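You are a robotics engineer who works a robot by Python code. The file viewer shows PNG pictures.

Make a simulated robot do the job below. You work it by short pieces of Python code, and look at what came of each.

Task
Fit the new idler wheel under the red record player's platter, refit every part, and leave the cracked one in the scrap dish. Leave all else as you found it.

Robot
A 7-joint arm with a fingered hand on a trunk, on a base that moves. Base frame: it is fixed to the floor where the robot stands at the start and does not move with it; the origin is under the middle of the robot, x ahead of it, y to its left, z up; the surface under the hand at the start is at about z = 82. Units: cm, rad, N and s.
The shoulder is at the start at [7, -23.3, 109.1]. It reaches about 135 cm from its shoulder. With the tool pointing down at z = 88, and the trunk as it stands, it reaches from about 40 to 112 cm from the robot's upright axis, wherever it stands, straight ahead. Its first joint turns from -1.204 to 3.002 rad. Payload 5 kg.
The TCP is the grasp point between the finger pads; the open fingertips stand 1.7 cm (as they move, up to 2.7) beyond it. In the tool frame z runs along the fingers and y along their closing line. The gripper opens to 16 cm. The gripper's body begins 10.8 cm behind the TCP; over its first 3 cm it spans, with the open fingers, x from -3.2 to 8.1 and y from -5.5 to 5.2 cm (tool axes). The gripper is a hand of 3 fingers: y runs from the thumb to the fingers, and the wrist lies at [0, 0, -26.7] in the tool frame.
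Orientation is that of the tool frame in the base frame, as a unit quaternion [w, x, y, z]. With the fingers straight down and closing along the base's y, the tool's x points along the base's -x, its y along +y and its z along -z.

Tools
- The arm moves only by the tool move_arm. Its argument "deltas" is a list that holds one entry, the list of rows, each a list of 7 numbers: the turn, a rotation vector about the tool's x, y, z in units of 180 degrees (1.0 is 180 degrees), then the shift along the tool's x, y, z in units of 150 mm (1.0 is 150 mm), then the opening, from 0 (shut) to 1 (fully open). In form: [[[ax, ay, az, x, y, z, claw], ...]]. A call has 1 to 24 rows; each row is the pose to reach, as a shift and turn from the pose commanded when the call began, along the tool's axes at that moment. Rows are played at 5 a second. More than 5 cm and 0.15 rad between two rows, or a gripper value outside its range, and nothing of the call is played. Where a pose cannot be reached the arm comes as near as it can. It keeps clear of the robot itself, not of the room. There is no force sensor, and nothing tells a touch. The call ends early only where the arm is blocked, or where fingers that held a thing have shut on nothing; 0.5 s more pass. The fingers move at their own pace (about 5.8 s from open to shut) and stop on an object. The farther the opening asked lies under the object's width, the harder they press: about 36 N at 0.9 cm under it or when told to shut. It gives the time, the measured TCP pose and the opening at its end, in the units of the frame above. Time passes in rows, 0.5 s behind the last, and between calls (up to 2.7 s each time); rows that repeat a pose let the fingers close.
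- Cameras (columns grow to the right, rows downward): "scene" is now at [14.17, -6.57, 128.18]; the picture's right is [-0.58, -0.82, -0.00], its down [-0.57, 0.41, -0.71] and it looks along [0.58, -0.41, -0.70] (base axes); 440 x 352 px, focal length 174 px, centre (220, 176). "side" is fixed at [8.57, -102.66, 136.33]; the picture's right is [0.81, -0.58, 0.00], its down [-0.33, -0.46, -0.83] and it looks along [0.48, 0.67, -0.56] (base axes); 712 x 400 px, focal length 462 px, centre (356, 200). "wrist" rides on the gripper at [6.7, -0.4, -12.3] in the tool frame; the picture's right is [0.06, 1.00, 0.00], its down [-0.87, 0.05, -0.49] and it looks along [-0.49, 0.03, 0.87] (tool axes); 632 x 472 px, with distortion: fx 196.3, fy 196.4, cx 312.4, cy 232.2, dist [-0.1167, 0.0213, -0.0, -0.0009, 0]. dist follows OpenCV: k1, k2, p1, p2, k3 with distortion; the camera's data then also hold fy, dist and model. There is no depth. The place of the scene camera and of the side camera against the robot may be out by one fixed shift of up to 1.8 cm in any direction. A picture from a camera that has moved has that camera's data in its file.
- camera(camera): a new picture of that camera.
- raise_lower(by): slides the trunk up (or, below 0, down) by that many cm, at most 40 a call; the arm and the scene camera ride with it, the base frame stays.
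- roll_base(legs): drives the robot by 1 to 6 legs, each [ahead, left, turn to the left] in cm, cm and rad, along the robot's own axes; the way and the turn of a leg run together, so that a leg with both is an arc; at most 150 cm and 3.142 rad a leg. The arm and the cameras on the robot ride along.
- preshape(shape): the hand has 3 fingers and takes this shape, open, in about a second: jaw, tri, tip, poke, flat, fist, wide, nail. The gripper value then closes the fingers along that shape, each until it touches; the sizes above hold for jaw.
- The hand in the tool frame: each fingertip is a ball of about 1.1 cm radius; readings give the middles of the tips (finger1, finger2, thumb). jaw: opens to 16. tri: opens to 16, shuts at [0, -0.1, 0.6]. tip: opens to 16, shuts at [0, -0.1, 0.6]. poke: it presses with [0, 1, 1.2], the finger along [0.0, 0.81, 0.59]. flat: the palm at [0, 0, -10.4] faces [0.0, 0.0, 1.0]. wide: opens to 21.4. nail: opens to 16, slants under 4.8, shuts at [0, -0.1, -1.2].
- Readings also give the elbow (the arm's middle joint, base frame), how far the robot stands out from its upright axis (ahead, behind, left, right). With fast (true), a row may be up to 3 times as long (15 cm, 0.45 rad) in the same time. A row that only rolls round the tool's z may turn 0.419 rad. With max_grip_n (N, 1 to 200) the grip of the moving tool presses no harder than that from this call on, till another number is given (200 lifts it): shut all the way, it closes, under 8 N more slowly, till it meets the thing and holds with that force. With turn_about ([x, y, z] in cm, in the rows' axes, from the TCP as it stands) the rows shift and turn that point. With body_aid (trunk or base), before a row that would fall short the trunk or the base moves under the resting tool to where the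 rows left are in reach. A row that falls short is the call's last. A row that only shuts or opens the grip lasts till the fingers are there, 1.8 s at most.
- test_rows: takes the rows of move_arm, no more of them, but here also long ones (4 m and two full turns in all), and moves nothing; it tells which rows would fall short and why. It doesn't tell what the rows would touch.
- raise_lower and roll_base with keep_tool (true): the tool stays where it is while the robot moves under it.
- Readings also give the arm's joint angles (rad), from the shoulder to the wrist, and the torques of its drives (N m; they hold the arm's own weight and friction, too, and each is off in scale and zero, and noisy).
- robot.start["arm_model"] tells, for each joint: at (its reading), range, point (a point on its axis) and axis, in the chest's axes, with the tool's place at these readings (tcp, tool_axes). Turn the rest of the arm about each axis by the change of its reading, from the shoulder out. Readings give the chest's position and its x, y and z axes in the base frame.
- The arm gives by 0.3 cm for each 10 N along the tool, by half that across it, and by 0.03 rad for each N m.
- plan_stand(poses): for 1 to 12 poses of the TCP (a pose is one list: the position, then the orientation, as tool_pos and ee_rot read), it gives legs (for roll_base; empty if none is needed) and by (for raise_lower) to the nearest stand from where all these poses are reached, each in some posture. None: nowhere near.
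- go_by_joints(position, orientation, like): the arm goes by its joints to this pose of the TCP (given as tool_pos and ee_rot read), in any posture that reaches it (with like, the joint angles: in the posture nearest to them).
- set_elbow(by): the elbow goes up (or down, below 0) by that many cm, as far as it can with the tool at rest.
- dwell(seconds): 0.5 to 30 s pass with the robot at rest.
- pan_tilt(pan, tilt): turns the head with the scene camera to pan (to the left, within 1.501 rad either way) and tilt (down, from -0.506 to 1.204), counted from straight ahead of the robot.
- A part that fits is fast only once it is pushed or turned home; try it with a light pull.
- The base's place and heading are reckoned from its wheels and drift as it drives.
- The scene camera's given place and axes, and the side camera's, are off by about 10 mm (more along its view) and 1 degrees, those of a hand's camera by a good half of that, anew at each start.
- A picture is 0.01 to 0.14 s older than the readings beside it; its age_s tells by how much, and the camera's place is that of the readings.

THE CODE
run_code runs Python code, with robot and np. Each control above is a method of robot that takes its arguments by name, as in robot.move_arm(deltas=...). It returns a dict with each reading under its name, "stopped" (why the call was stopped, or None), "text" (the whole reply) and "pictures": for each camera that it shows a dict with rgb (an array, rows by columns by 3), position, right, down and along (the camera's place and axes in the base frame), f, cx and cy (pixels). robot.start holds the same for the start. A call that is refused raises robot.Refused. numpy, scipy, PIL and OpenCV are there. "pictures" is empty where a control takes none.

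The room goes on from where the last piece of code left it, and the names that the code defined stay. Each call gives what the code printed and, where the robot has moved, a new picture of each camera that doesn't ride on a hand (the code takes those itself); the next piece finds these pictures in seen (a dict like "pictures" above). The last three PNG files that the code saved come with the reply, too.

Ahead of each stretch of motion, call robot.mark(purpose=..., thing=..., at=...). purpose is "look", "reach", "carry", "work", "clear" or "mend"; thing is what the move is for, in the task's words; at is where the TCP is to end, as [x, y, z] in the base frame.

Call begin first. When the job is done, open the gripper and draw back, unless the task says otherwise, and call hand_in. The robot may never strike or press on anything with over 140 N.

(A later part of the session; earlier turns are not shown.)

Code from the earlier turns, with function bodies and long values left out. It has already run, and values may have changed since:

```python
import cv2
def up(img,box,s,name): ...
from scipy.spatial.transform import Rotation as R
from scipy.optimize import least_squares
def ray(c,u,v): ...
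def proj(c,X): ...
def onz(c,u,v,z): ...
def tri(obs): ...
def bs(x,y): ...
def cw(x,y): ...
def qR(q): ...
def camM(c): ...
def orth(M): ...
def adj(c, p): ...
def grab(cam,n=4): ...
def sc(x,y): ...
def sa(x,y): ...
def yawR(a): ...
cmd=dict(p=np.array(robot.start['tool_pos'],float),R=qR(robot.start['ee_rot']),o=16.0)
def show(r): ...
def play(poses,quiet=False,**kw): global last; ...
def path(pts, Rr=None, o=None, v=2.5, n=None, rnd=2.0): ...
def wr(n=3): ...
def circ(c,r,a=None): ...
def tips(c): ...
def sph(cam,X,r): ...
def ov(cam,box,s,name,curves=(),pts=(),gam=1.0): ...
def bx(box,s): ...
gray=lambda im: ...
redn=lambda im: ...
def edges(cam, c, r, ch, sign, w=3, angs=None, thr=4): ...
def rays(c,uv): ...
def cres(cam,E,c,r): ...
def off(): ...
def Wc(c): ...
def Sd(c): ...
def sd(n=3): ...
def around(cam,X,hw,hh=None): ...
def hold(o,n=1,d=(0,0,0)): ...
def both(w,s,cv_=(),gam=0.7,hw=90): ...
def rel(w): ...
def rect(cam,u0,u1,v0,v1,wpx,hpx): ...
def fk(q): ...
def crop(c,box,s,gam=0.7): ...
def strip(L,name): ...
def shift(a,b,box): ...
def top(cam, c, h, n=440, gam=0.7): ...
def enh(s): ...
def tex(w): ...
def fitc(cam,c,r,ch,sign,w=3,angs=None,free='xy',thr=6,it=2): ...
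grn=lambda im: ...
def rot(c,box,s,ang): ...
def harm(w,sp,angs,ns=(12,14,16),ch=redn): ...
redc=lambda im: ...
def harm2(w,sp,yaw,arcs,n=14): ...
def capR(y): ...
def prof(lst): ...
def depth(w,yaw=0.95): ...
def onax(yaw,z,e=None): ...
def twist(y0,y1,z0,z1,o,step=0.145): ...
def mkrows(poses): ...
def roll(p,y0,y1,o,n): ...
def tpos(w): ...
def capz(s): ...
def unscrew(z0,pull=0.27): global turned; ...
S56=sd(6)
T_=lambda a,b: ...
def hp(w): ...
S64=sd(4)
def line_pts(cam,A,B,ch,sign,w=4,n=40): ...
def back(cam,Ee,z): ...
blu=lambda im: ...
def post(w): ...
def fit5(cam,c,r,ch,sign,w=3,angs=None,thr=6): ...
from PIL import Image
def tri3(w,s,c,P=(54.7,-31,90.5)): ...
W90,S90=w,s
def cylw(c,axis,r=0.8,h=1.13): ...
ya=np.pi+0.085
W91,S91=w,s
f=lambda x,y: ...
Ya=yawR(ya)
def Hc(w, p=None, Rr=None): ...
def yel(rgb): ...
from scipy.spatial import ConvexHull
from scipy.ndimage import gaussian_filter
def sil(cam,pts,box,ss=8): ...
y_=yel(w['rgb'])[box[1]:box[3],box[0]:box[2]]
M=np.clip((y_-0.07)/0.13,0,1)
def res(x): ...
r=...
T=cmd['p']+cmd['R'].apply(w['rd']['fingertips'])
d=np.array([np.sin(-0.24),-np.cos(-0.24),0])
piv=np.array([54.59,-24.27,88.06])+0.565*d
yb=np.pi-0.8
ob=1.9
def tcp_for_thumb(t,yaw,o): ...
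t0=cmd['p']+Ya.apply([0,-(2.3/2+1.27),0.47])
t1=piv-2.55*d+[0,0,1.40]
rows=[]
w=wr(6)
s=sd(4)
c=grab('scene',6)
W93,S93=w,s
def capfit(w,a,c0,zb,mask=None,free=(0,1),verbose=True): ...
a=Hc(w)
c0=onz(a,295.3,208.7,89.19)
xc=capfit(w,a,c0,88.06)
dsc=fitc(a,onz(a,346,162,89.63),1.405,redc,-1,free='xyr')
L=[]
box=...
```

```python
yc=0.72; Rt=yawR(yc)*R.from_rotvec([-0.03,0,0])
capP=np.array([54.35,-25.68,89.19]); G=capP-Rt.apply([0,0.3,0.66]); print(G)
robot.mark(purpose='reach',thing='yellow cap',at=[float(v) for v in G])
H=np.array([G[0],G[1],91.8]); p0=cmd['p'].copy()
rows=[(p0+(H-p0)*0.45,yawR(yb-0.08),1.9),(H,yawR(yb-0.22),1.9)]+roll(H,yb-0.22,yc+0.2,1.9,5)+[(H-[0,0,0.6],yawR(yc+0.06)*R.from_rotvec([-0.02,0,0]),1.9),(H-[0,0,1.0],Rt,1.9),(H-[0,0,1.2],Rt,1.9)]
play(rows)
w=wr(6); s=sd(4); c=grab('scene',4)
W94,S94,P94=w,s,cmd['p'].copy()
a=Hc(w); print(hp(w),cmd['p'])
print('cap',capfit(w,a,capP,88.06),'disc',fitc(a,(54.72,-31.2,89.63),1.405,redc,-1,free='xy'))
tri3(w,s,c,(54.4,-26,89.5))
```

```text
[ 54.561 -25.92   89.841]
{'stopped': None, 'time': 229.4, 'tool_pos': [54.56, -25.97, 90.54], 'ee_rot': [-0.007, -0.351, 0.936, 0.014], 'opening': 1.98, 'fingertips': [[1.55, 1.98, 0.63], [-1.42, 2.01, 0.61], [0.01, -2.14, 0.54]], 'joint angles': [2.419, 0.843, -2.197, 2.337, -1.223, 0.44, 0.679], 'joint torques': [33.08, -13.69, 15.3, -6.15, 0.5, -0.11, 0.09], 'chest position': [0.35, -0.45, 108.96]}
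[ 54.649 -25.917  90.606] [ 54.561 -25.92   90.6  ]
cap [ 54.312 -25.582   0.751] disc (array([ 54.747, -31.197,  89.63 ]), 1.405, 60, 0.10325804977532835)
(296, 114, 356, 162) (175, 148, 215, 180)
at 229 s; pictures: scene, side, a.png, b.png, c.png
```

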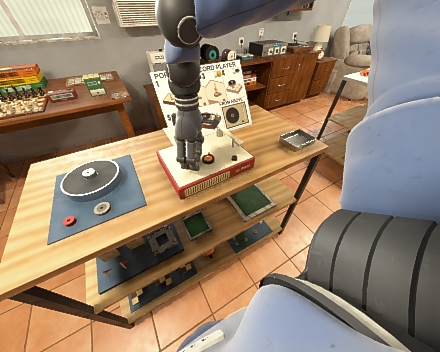

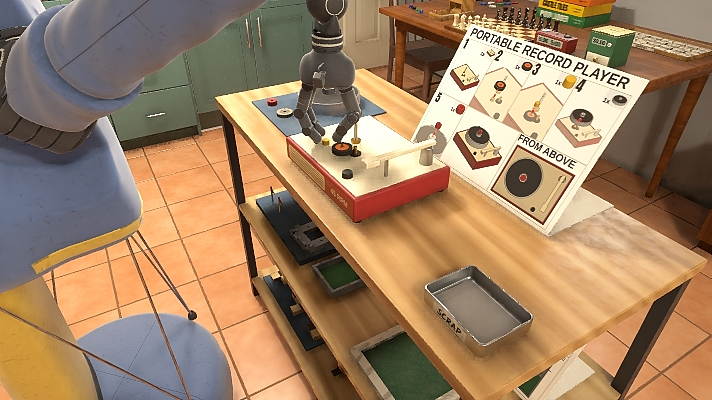

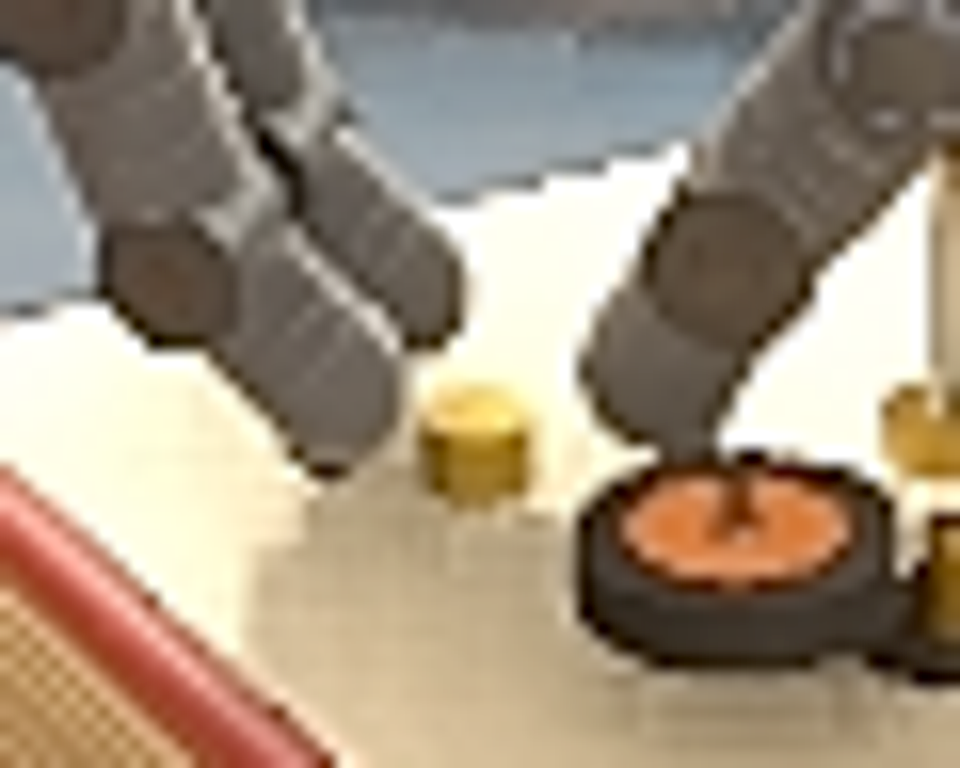

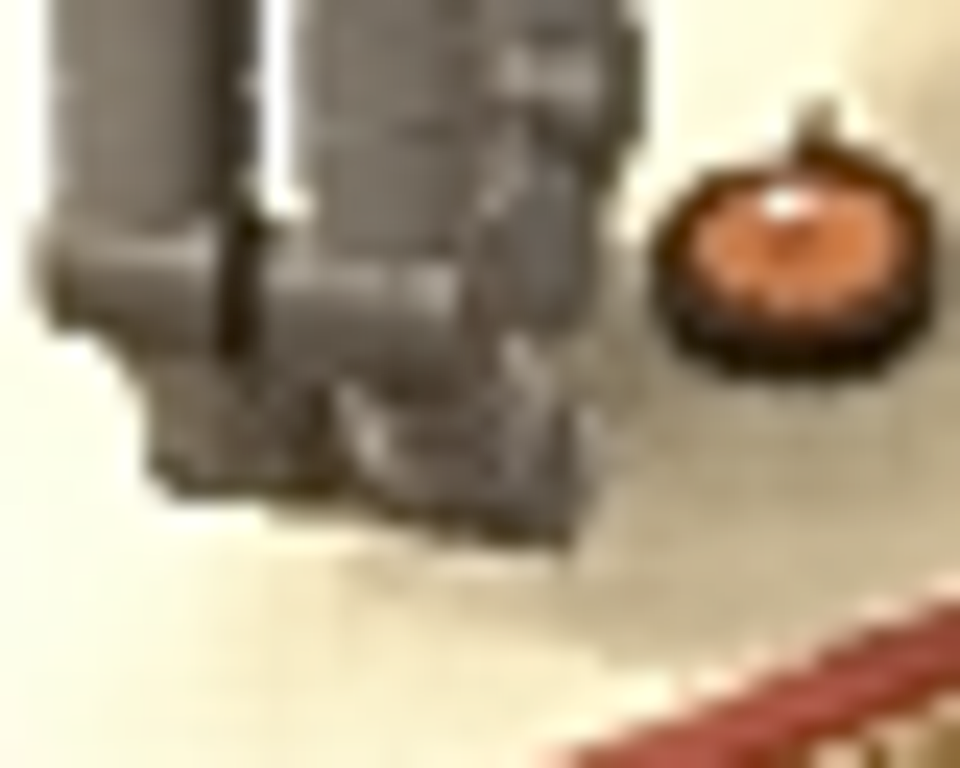

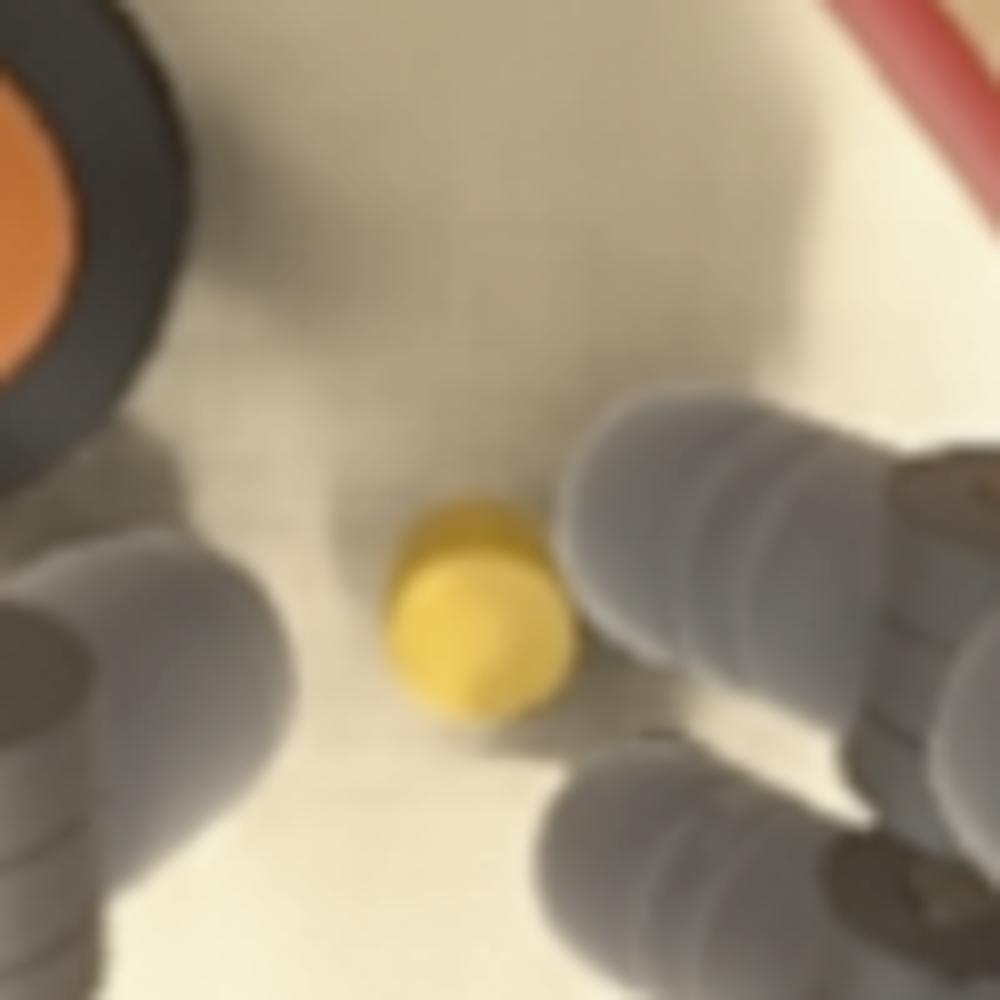

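```python
G=np.array([54.561,-25.92,89.86])+yawR(yc).apply([-0.03,0.08,0]); print(G)
robot.mark(purpose='reach',thing='yellow cap',at=[float(v) for v in G])
play([(G+[0,0,0.35],Rt,1.5),(G+[0,0,0.05],Rt,1.4),(G,Rt,1.4),(G,Rt,0),(G-[0,0,0.1],Rt,0)],max_grip_n=2.5)
w=wr(8); s=sd(6); c=grab('scene',2)
W95,S95,P95=w,s,cmd['p'].copy()
a=Hc(w); print(hp(w),cmd['p'])
print('disc',fitc(a,(54.72,-31.2,89.63),1.405,redc,-1,free='xy'),fitc(a,(54.72,-31.2,89.63),1.405,redc,-1,free='xyz'))
tri3(w,s,c,(54.4,-26,89.5))
```

```text
[ 54.531 -25.84   89.86 ]
{'stopped': None, 'time': 232.9, 'tool_pos': [54.69, -25.88, 89.98], 'ee_rot': [-0.006, -0.352, 0.936, 0.014], 'opening': 0.86, 'fingertips': [[1.49, 1.4, 0.52], [-1.47, 1.33, 0.58], [-0.02, -1.39, 0.47]], 'joint angles': [2.407, 0.843, -2.199, 2.34, -1.22, 0.422, 0.679], 'joint torques': [33.14, -14.1, 13.84, -4.73, 0.22, 0.04, 0.04], 'chest position': [0.33, -0.43, 108.97]}
[ 54.593 -25.81   89.908] [ 54.531 -25.84   89.76 ]
disc (array([ 54.64 , -31.167,  89.63 ]), 1.405, 60, 0.1131126089669463) (array([ 54.665, -31.169,  89.564]), 1.405, 60, 0.06272569033875318)
(296, 114, 356, 162) (175, 148, 215, 180)
at 233 s; pictures: scene, side, a.png, b.png, c.png
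```

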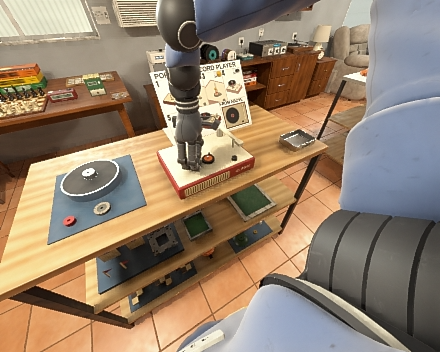

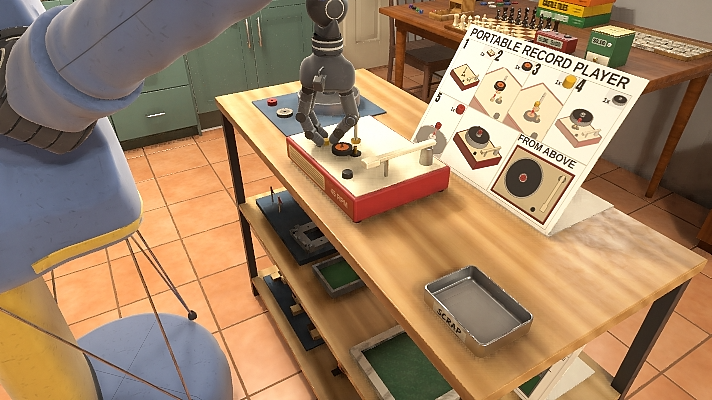

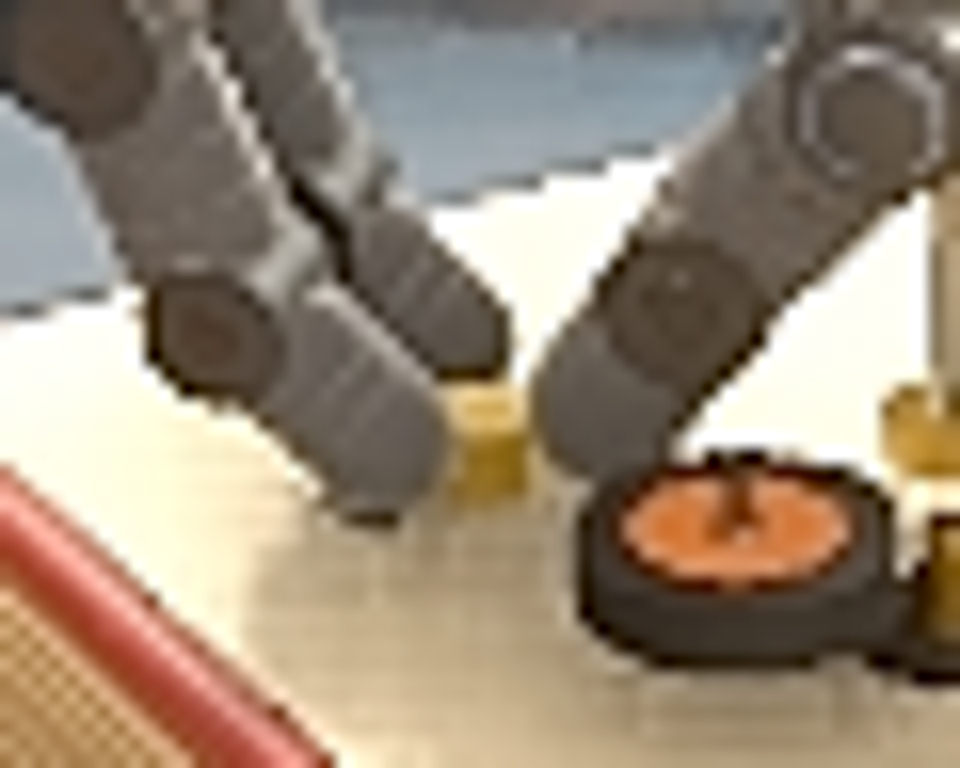

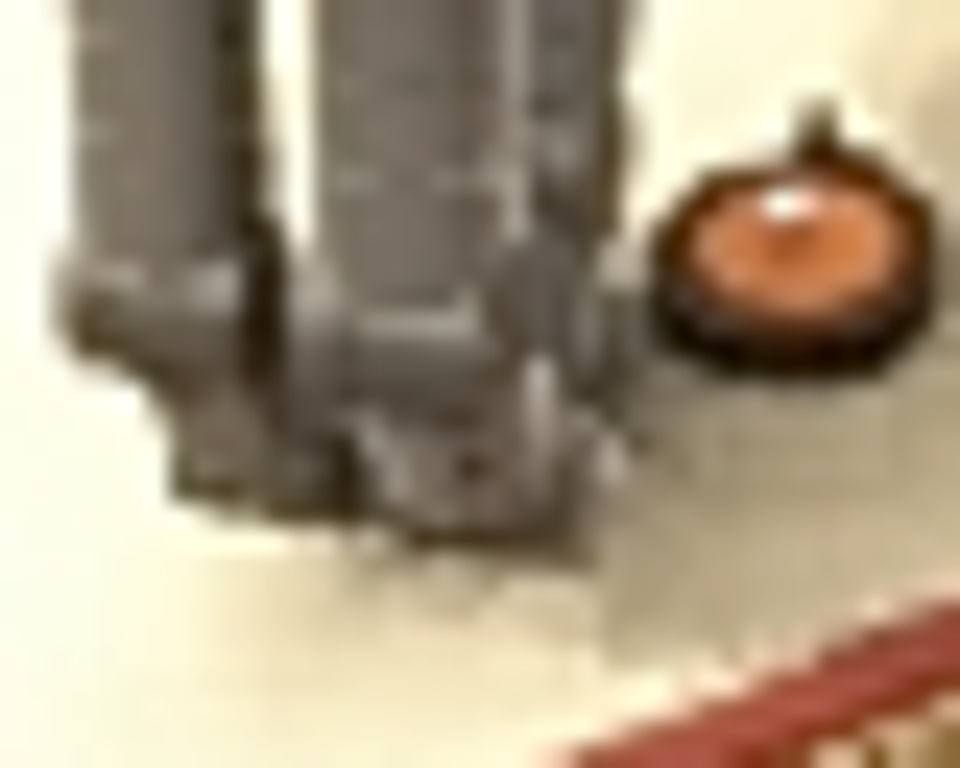

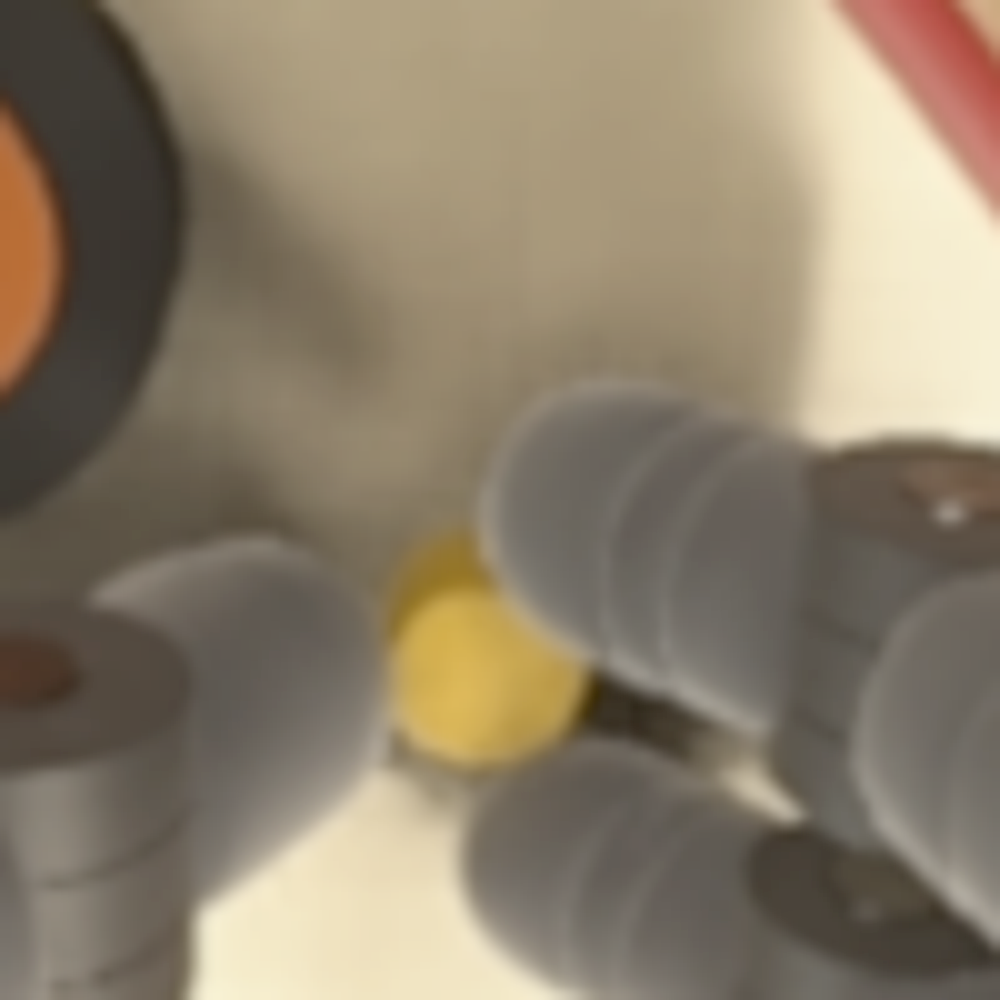

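```python
a=Hc(W95,P95+[0,0,0.1])
dsc=fitc(a,(54.72,-31.2,89.63),1.405,redc,-1,free='xy')[0]
c0=onz(a,265+49.0-0.5,160+67.6-0.5,89.19)
print(dsc,c0)
# angles in the base frame that are free of fingers: picture down = -tool x
ang=np.degrees(yc)+np.r_[np.arange(-150,80,6)]
ft=fitc(a,c0,0.76,gray,-1,angs=ang,free='xyr'); print(ft)
ft94=fitc(Hc(W94,P94),(54.31,-25.58,89.19),0.76,gray,-1,free='xyr'); print(ft94)
inh=ft[0]-(P95+[0,0,0.1]); print('in hand',inh,Rt.inv().apply(inh))
ov(a,(293,205,333,245),24,'t.png',cylw(ft[0]-[0,0,0.565],[0,0,1],ft[1]),gam=0.7)
```

```text
[ 54.678 -31.17   89.63 ] [ 54.179 -25.574  89.19 ]
(array([ 54.224, -25.579,  89.19 ]), np.float64(0.7546020198169364), 39, 0.09066272618109955)
(array([ 54.284, -25.602,  89.19 ]), np.float64(0.7415041713743483), 45, 0.11258251136337658)
in hand [-0.307  0.261 -0.67 ] [0.059 0.378 0.682]
at 233 s; pictures: t.png
```

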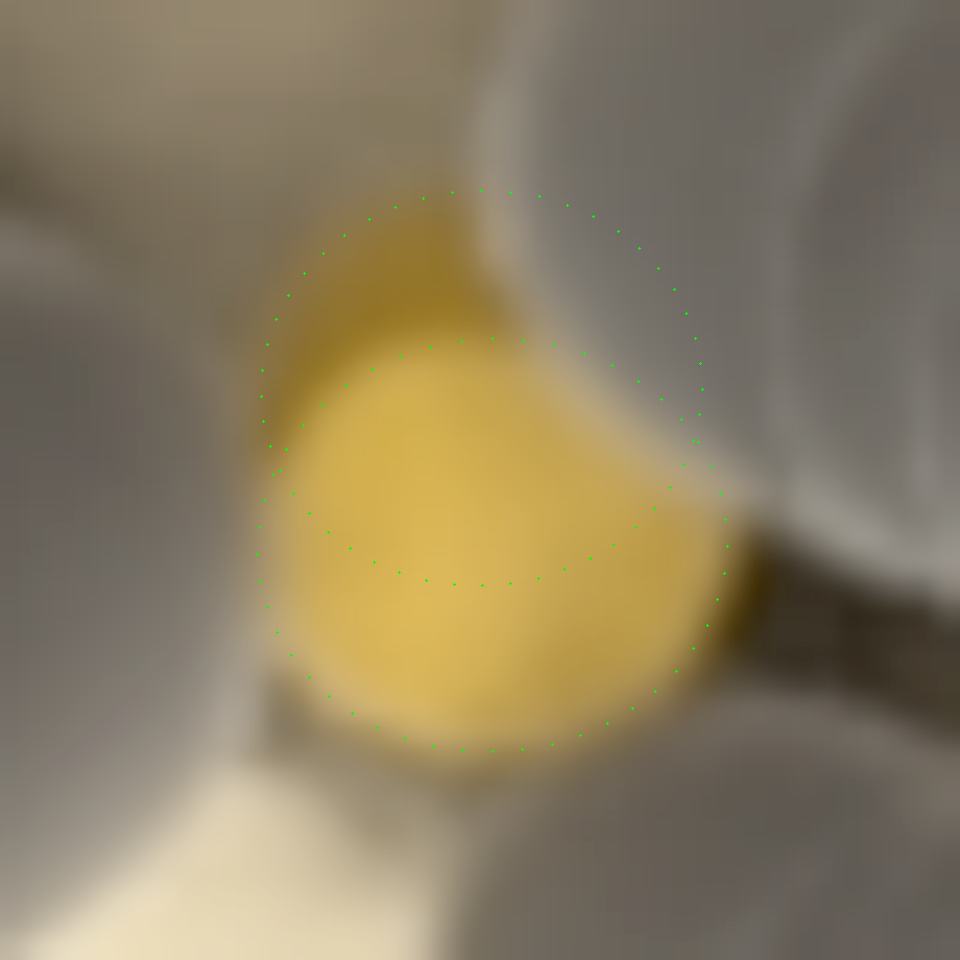

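```python
Tp=np.array([55.03,-31.42,92.5])
robot.mark(purpose='carry',thing='yellow cap',at=[55.03,-31.42,91.45])
play([(G+[0,0,0.25],Rt,0),(G+[0,0,1.1],Rt,0),(G+[0.05,-0.7,2.2],Rt,0),(G+[0.22,-2.6,2.85],Rt,0),(G+[0.42,-4.7,2.85],Rt,0),(Tp,Rt,0)])
w=wr(8); s=sd(6); c=grab('scene',2)
W96,S96,P96=w,s,cmd['p'].copy()
a=Hc(w); print(hp(w),cmd['p'])
tri3(w,s,c)
```

```text
{'stopped': None, 'time': 234.6, 'tool_pos': [55.12, -31.47, 92.63], 'ee_rot': [-0.007, -0.351, 0.936, 0.015], 'opening': 0.45, 'fingertips': [[1.5, 1.21, 0.58], [-1.49, 1.24, 0.58], [-0.07, -1.24, 0.36]], 'joint angles': [2.482, 0.935, -2.238, 2.299, -1.311, 0.469, 0.529], 'joint torques': [31.01, -19.53, 15.88, -6.74, 0.2, -0.07, 0.07], 'chest position': [0.32, -0.48, 108.97]}
[ 55.151 -31.494  92.642] [ 55.03 -31.42  92.5 ]
(310, 118, 370, 166) (187, 140, 227, 172)
at 235 s; pictures: scene, side, a.png, b.png, c.png
```

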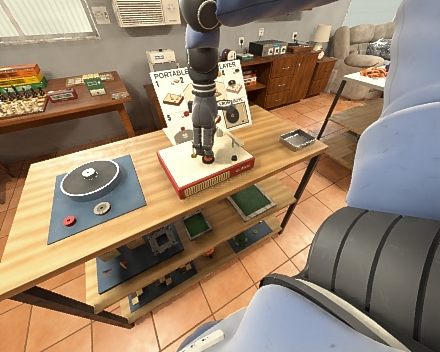

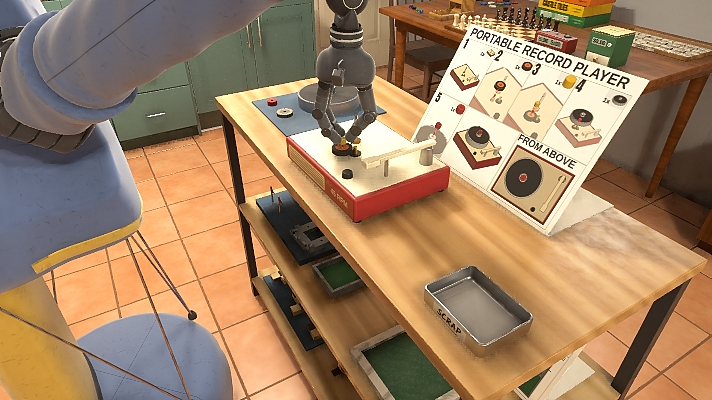

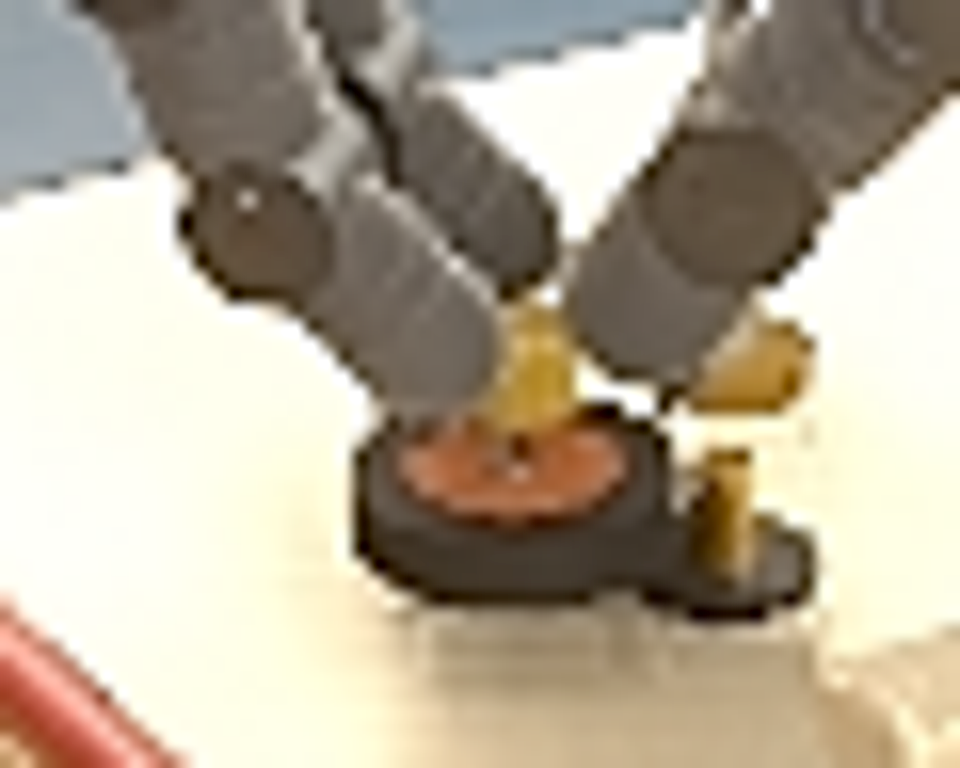

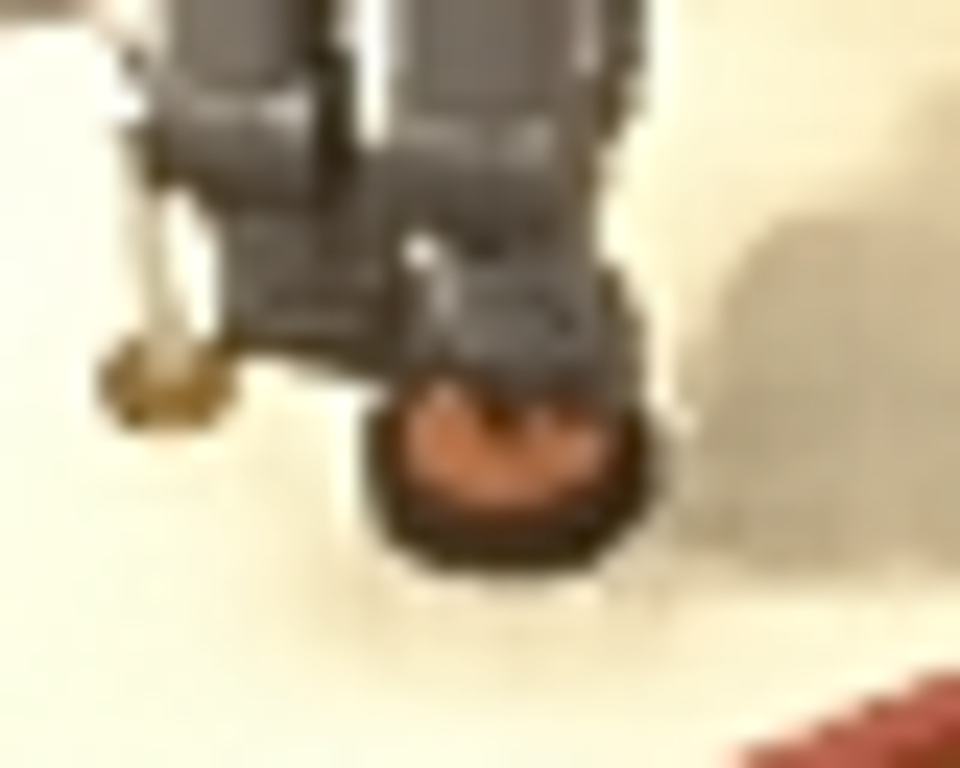

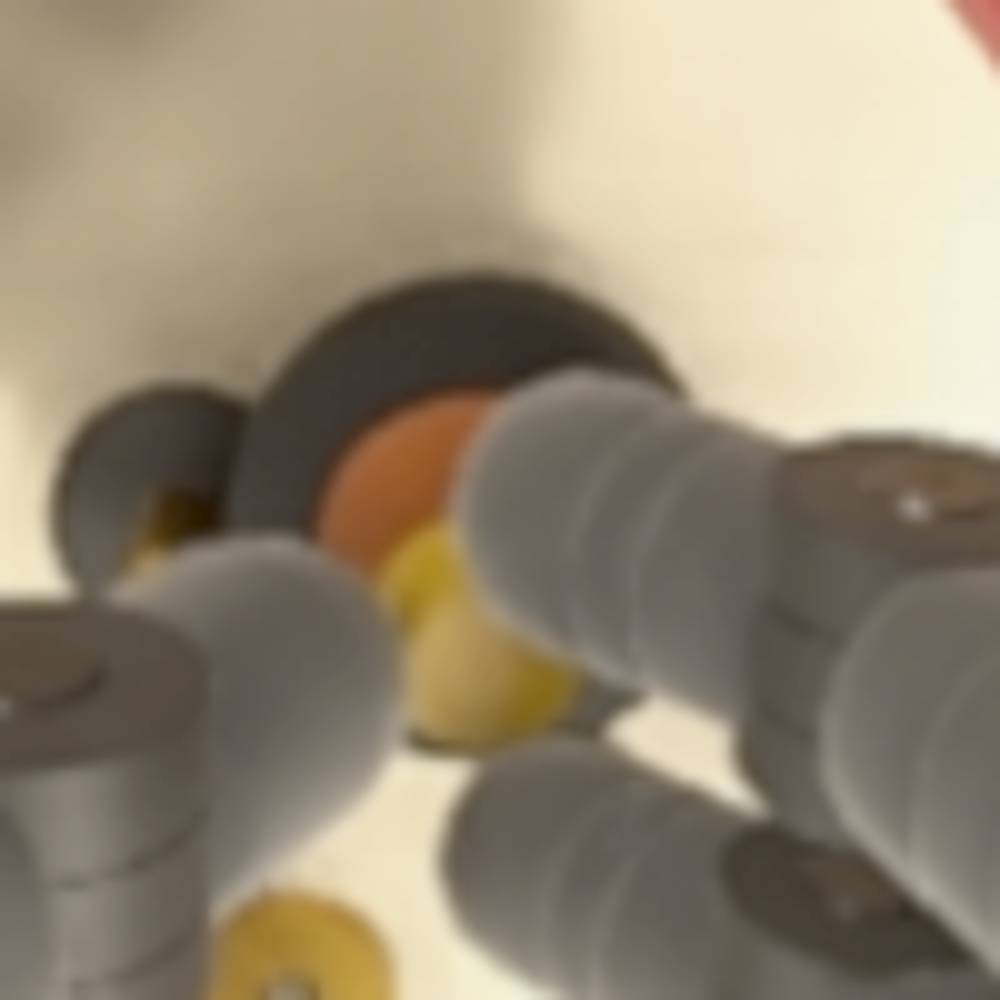

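```python
w,s=W96,S96
a=Hc(w,P96+[0,0,0.04])
ang=np.degrees(yc)+np.arange(178,275,4)
dsc=fitc(a,(54.72,-31.2,89.63),1.405,redc,-1,angs=ang,free='xy'); print('disc',dsc)
# outer bottom edge of the wheel, compared with W90 and W94
for nm,aa,yy in (('96',a,yc),('90',Wc(W90),0.1)):
    print(nm,fitc(aa,(54.72,-31.2,88.55),2.15,gray,1,angs=np.degrees(yy)+np.arange(125,230,4),free='xy'))
sa=Sd(s)
print('side disc now',fitc(sa,(54.72,-31.2,89.63),1.405,redc,-1,angs=np.arange(160,340,6),free='xy'))
print('side disc 94',fitc(Sd(S94),(54.72,-31.2,89.63),1.405,redc,-1,free='xy'))
def capcurves(x):
    axis=yawR(yc).apply([np.sin(x[4]),np.sin(x[3]),-np.cos(x[3])])
    return cylw(x[:3],axis,0.76),np.array(x[:3])-0.565*axis/np.linalg.norm(axis)
ctr=P96+[0,0,0.04]+Rt.apply([0.05,0.33,1.53]); x0=list(ctr)+[0.22,0]
cvs,hole=capcurves(x0); print(ctr,hole)
ov(a,(293,203,333,243),24,'c.png',cvs+[circ([dsc[0][0],dsc[0][1]+0.03,90.3],0.2,np.linspace(0,6.28,20))],gam=0.7)
ov(sa,(330,130,354,154),40,'a.png',cvs+[circ([dsc[0][0],dsc[0][1]+0.03,90.3],0.2,np.linspace(0,6.28,20)),circ(dsc[0],1.405)],gam=0.9)
strip([crop(S94,(330,130,354,154),30,0.9),crop(S96,(330,130,354,154),30,0.9)],'b.png')
```

```text
disc (array([ 54.635, -31.14 ,  89.63 ]), 1.405, 24, 0.0963698678411983)
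96 (array([ 54.636, -31.135,  88.55 ]), 2.15, 27, 0.09315969601727299)
90 (array([ 54.689, -31.21 ,  88.55 ]), 2.15, 27, 0.09079400330048709)
side disc now (array([ 54.805, -31.104,  89.63 ]), 1.405, 30, 0.08102626020996279)
side disc 94 (array([ 54.774, -31.099,  89.63 ]), 1.405, 60, 0.10900288919496721)
[ 54.745 -31.17   91.021] [ 54.826 -31.263  90.469]
at 235 s; pictures: c.png, a.png, b.png
```

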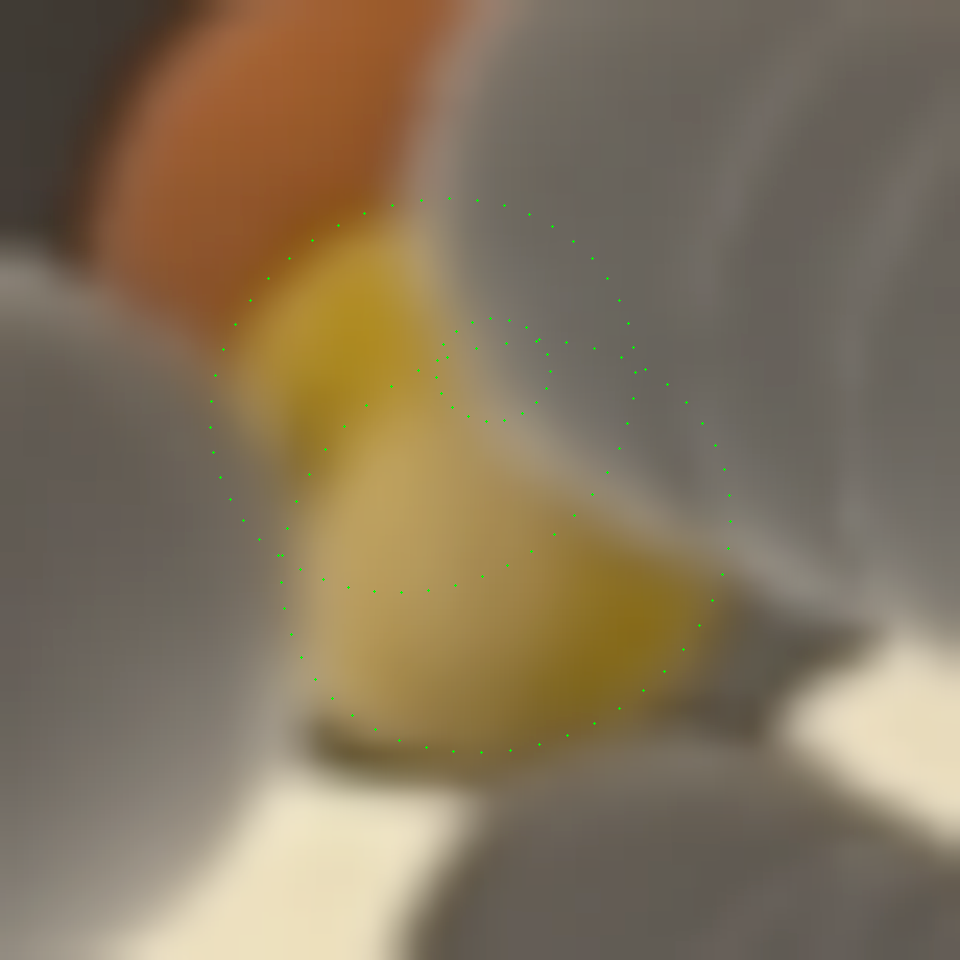

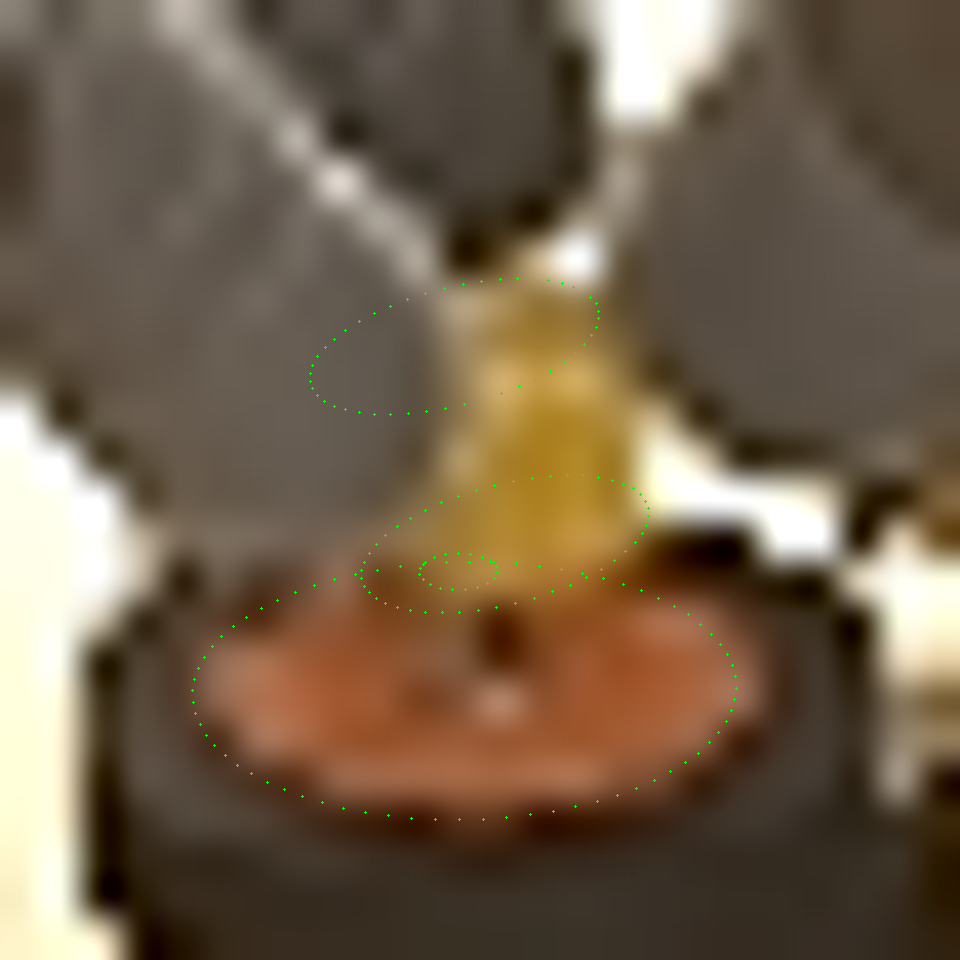

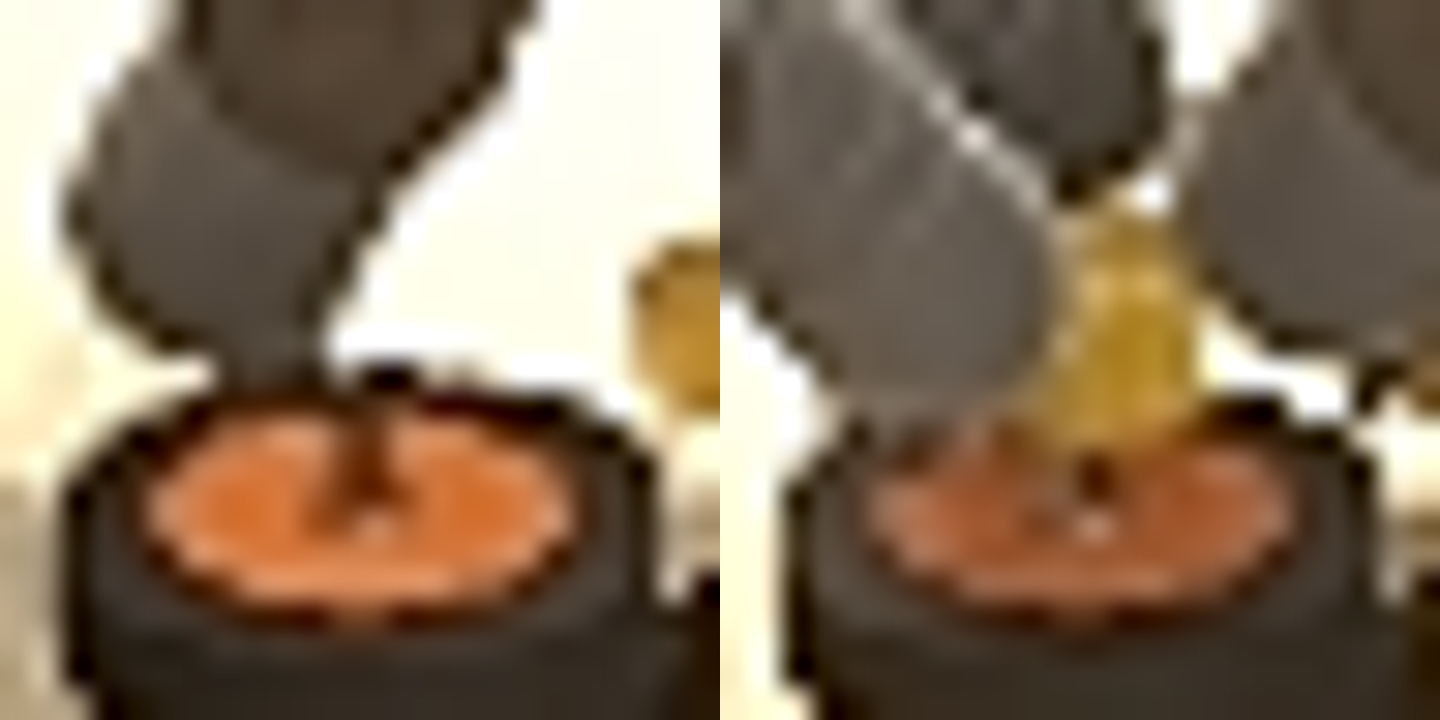

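```python
Yc=yawR(yc)
def at(dx,dy,z): 
    p=Tp+Yc.apply([dx,dy,0]); p[2]=z; return p
robot.mark(purpose='work',thing='yellow cap',at=[float(v) for v in at(0.04,0.1,91.6)])
play([(at(0.04,0.14,92.47),Rt,0),(at(0.04,0.15,92.25),Rt,0),(at(0.04,0.12,92.0),Rt,0),(at(0.04,0.08,91.8),Rt,0)])
w=wr(8); s=sd(6); c=grab('scene',2)
W97,S97,P97=w,s,cmd['p'].copy()
a=Hc(w); print(hp(w),cmd['p'])
tri3(w,s,c)
```

```text
{'stopped': 'stopped in row 3: the held thing left the tool; the commanded pose is now the measured one', 'time': 235.3, 'tool_pos': [54.91, -31.43, 92.23], 'ee_rot': [-0.007, -0.352, 0.936, 0.014], 'opening': 0.0, 'fingertips': [[1.52, 0.73, 0.62], [-1.52, 0.79, 0.56], [-0.01, -0.9, 0.38]], 'joint angles': [2.477, 0.934, -2.236, 2.304, -1.307, 0.464, 0.538], 'joint torques': [32.48, -19.71, 15.68, -6.29, 0.49, 0.26, 0.24], 'chest position': [0.33, -0.48, 108.97]}
STOPPED time: 235.3
tool_pos: [54.91, -31.43, 92.23]
ee_rot: [-0.007, -0.352, 0.936, 0.014]
opening: 0.0
shape: jaw
fingertips: [[1.52, 0.73, 0.62], [-1.52, 0.79, 0.56], [-0.01, -0.9, 0.38]]
joint angles: [2.477, 0.934, -2.236, 2.304, -1.307, 0.464, 0.538]
joint torques: [32.48, -19.71, 15.68, -6.29, 0.49, 0.26, 0.24]
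elbow: [30.79, -66.84, 135.83]
joints allow a turn about the tool's z of: [2.443, -3.491]
trunk travel left (down, up): [-48.1, 45.9]
robot x, y, heading: [-0.19, 0.31, 0.005]
stands out: [61.5, 28.0, 28.0, 76.7]
chest position: [0.33, -0.48, 108.97]
chest axes: [[1.0, -0.0001, -0.0032], [0.0001, 1.0, 0.0048], [0.0032, -0.0048, 1.0]]
head pan, tilt: [-0.616, 0.771]
stopped in row 3: the held thing left the tool; the commanded pose is now the measured one
[ 54.98  -31.419  92.376] [ 54.947 -31.386  91.8  ]
(310, 118, 370, 166) (187, 140, 227, 172)
at 235 s; pictures: scene, side, a.png, b.png, c.png
```

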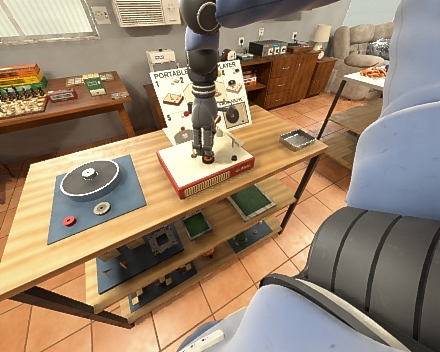

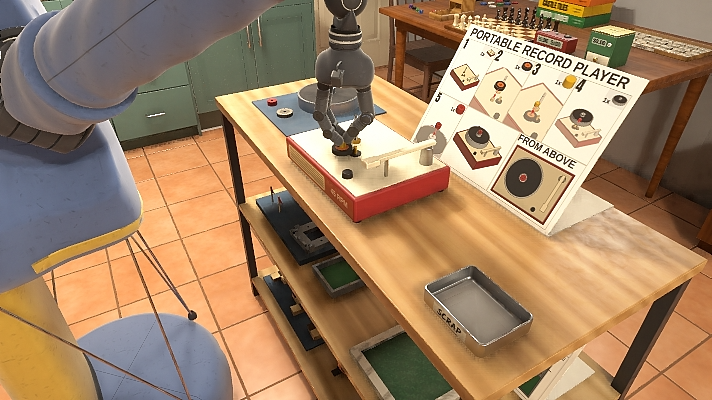

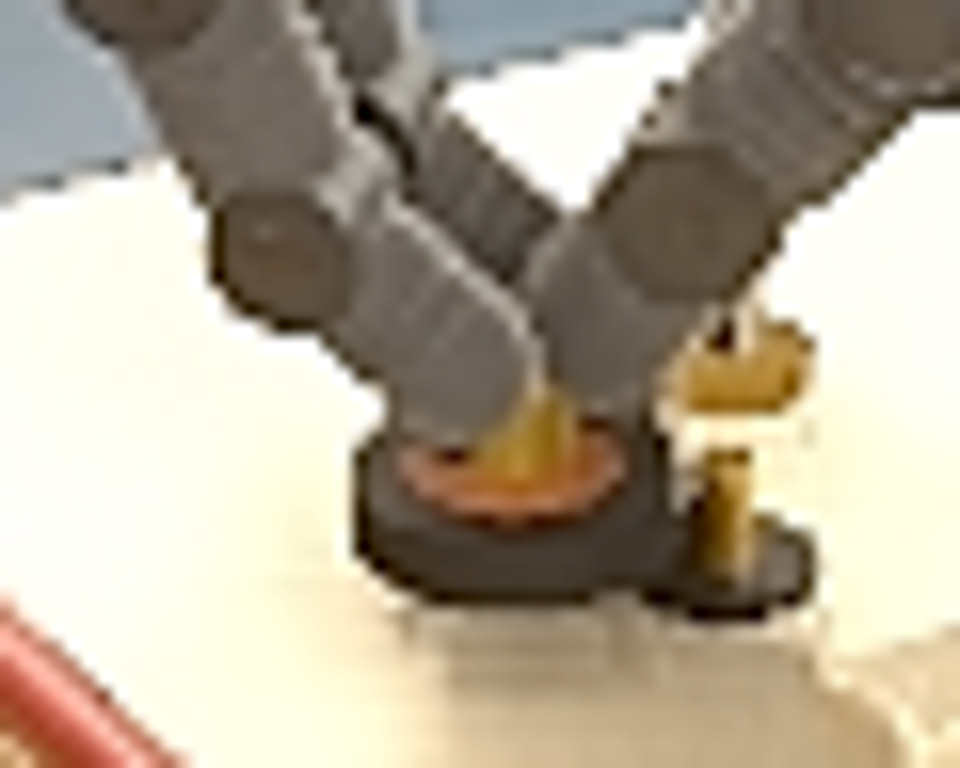

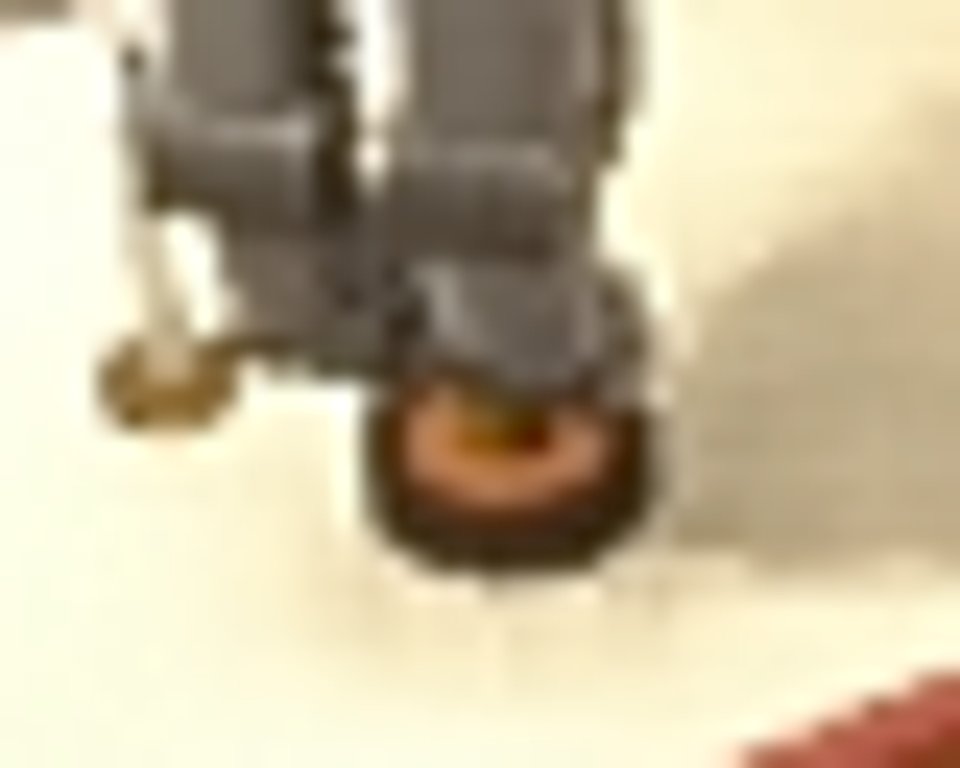

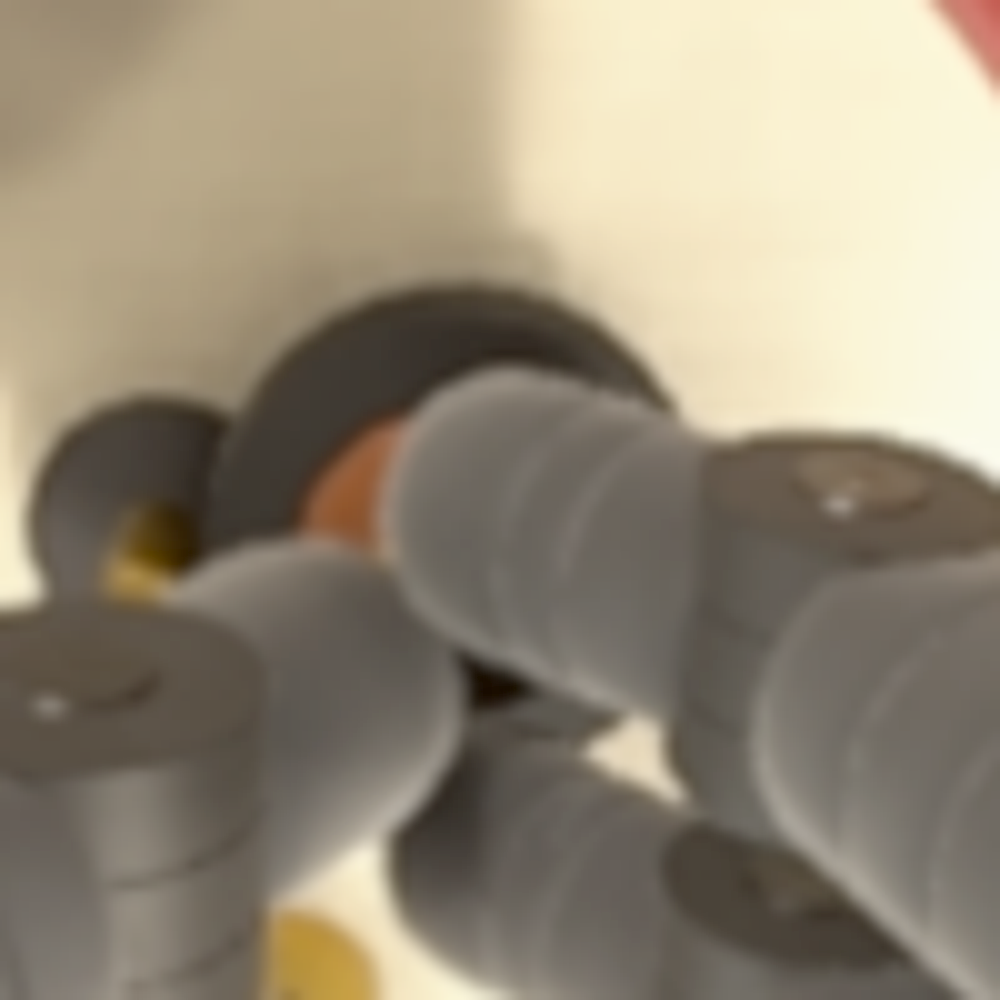

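```python
cmd['p']=np.array([54.95,-31.41,92.29]); cmd['R']=Rt; cmd['o']=0
a=Hc(W97)
print(fitc(a,(54.72,-31.2,88.55),2.15,gray,1,angs=np.degrees(yc)+np.arange(125,250,4),free='xy'))
bx=(330,130,354,154)
strip([crop(S64,bx,20,0.9),crop(S56,bx,20,0.9),crop(S97,bx,20,0.9)],'b.png')
ov(Sd(S97),bx,40,'a.png',cylw([54.78,-31.08,89.63+0.565],[0,0,1],0.76),gam=0.9)
ov(Sd(S64),bx,40,'c.png',cylw([54.78,-31.08,89.63+0.565],[0,0,1],0.76),gam=0.9)
```

```text
(array([ 54.676, -31.256,  88.55 ]), 2.15, 31, 0.09024514731237912)
at 235 s; pictures: b.png, a.png, c.png
```

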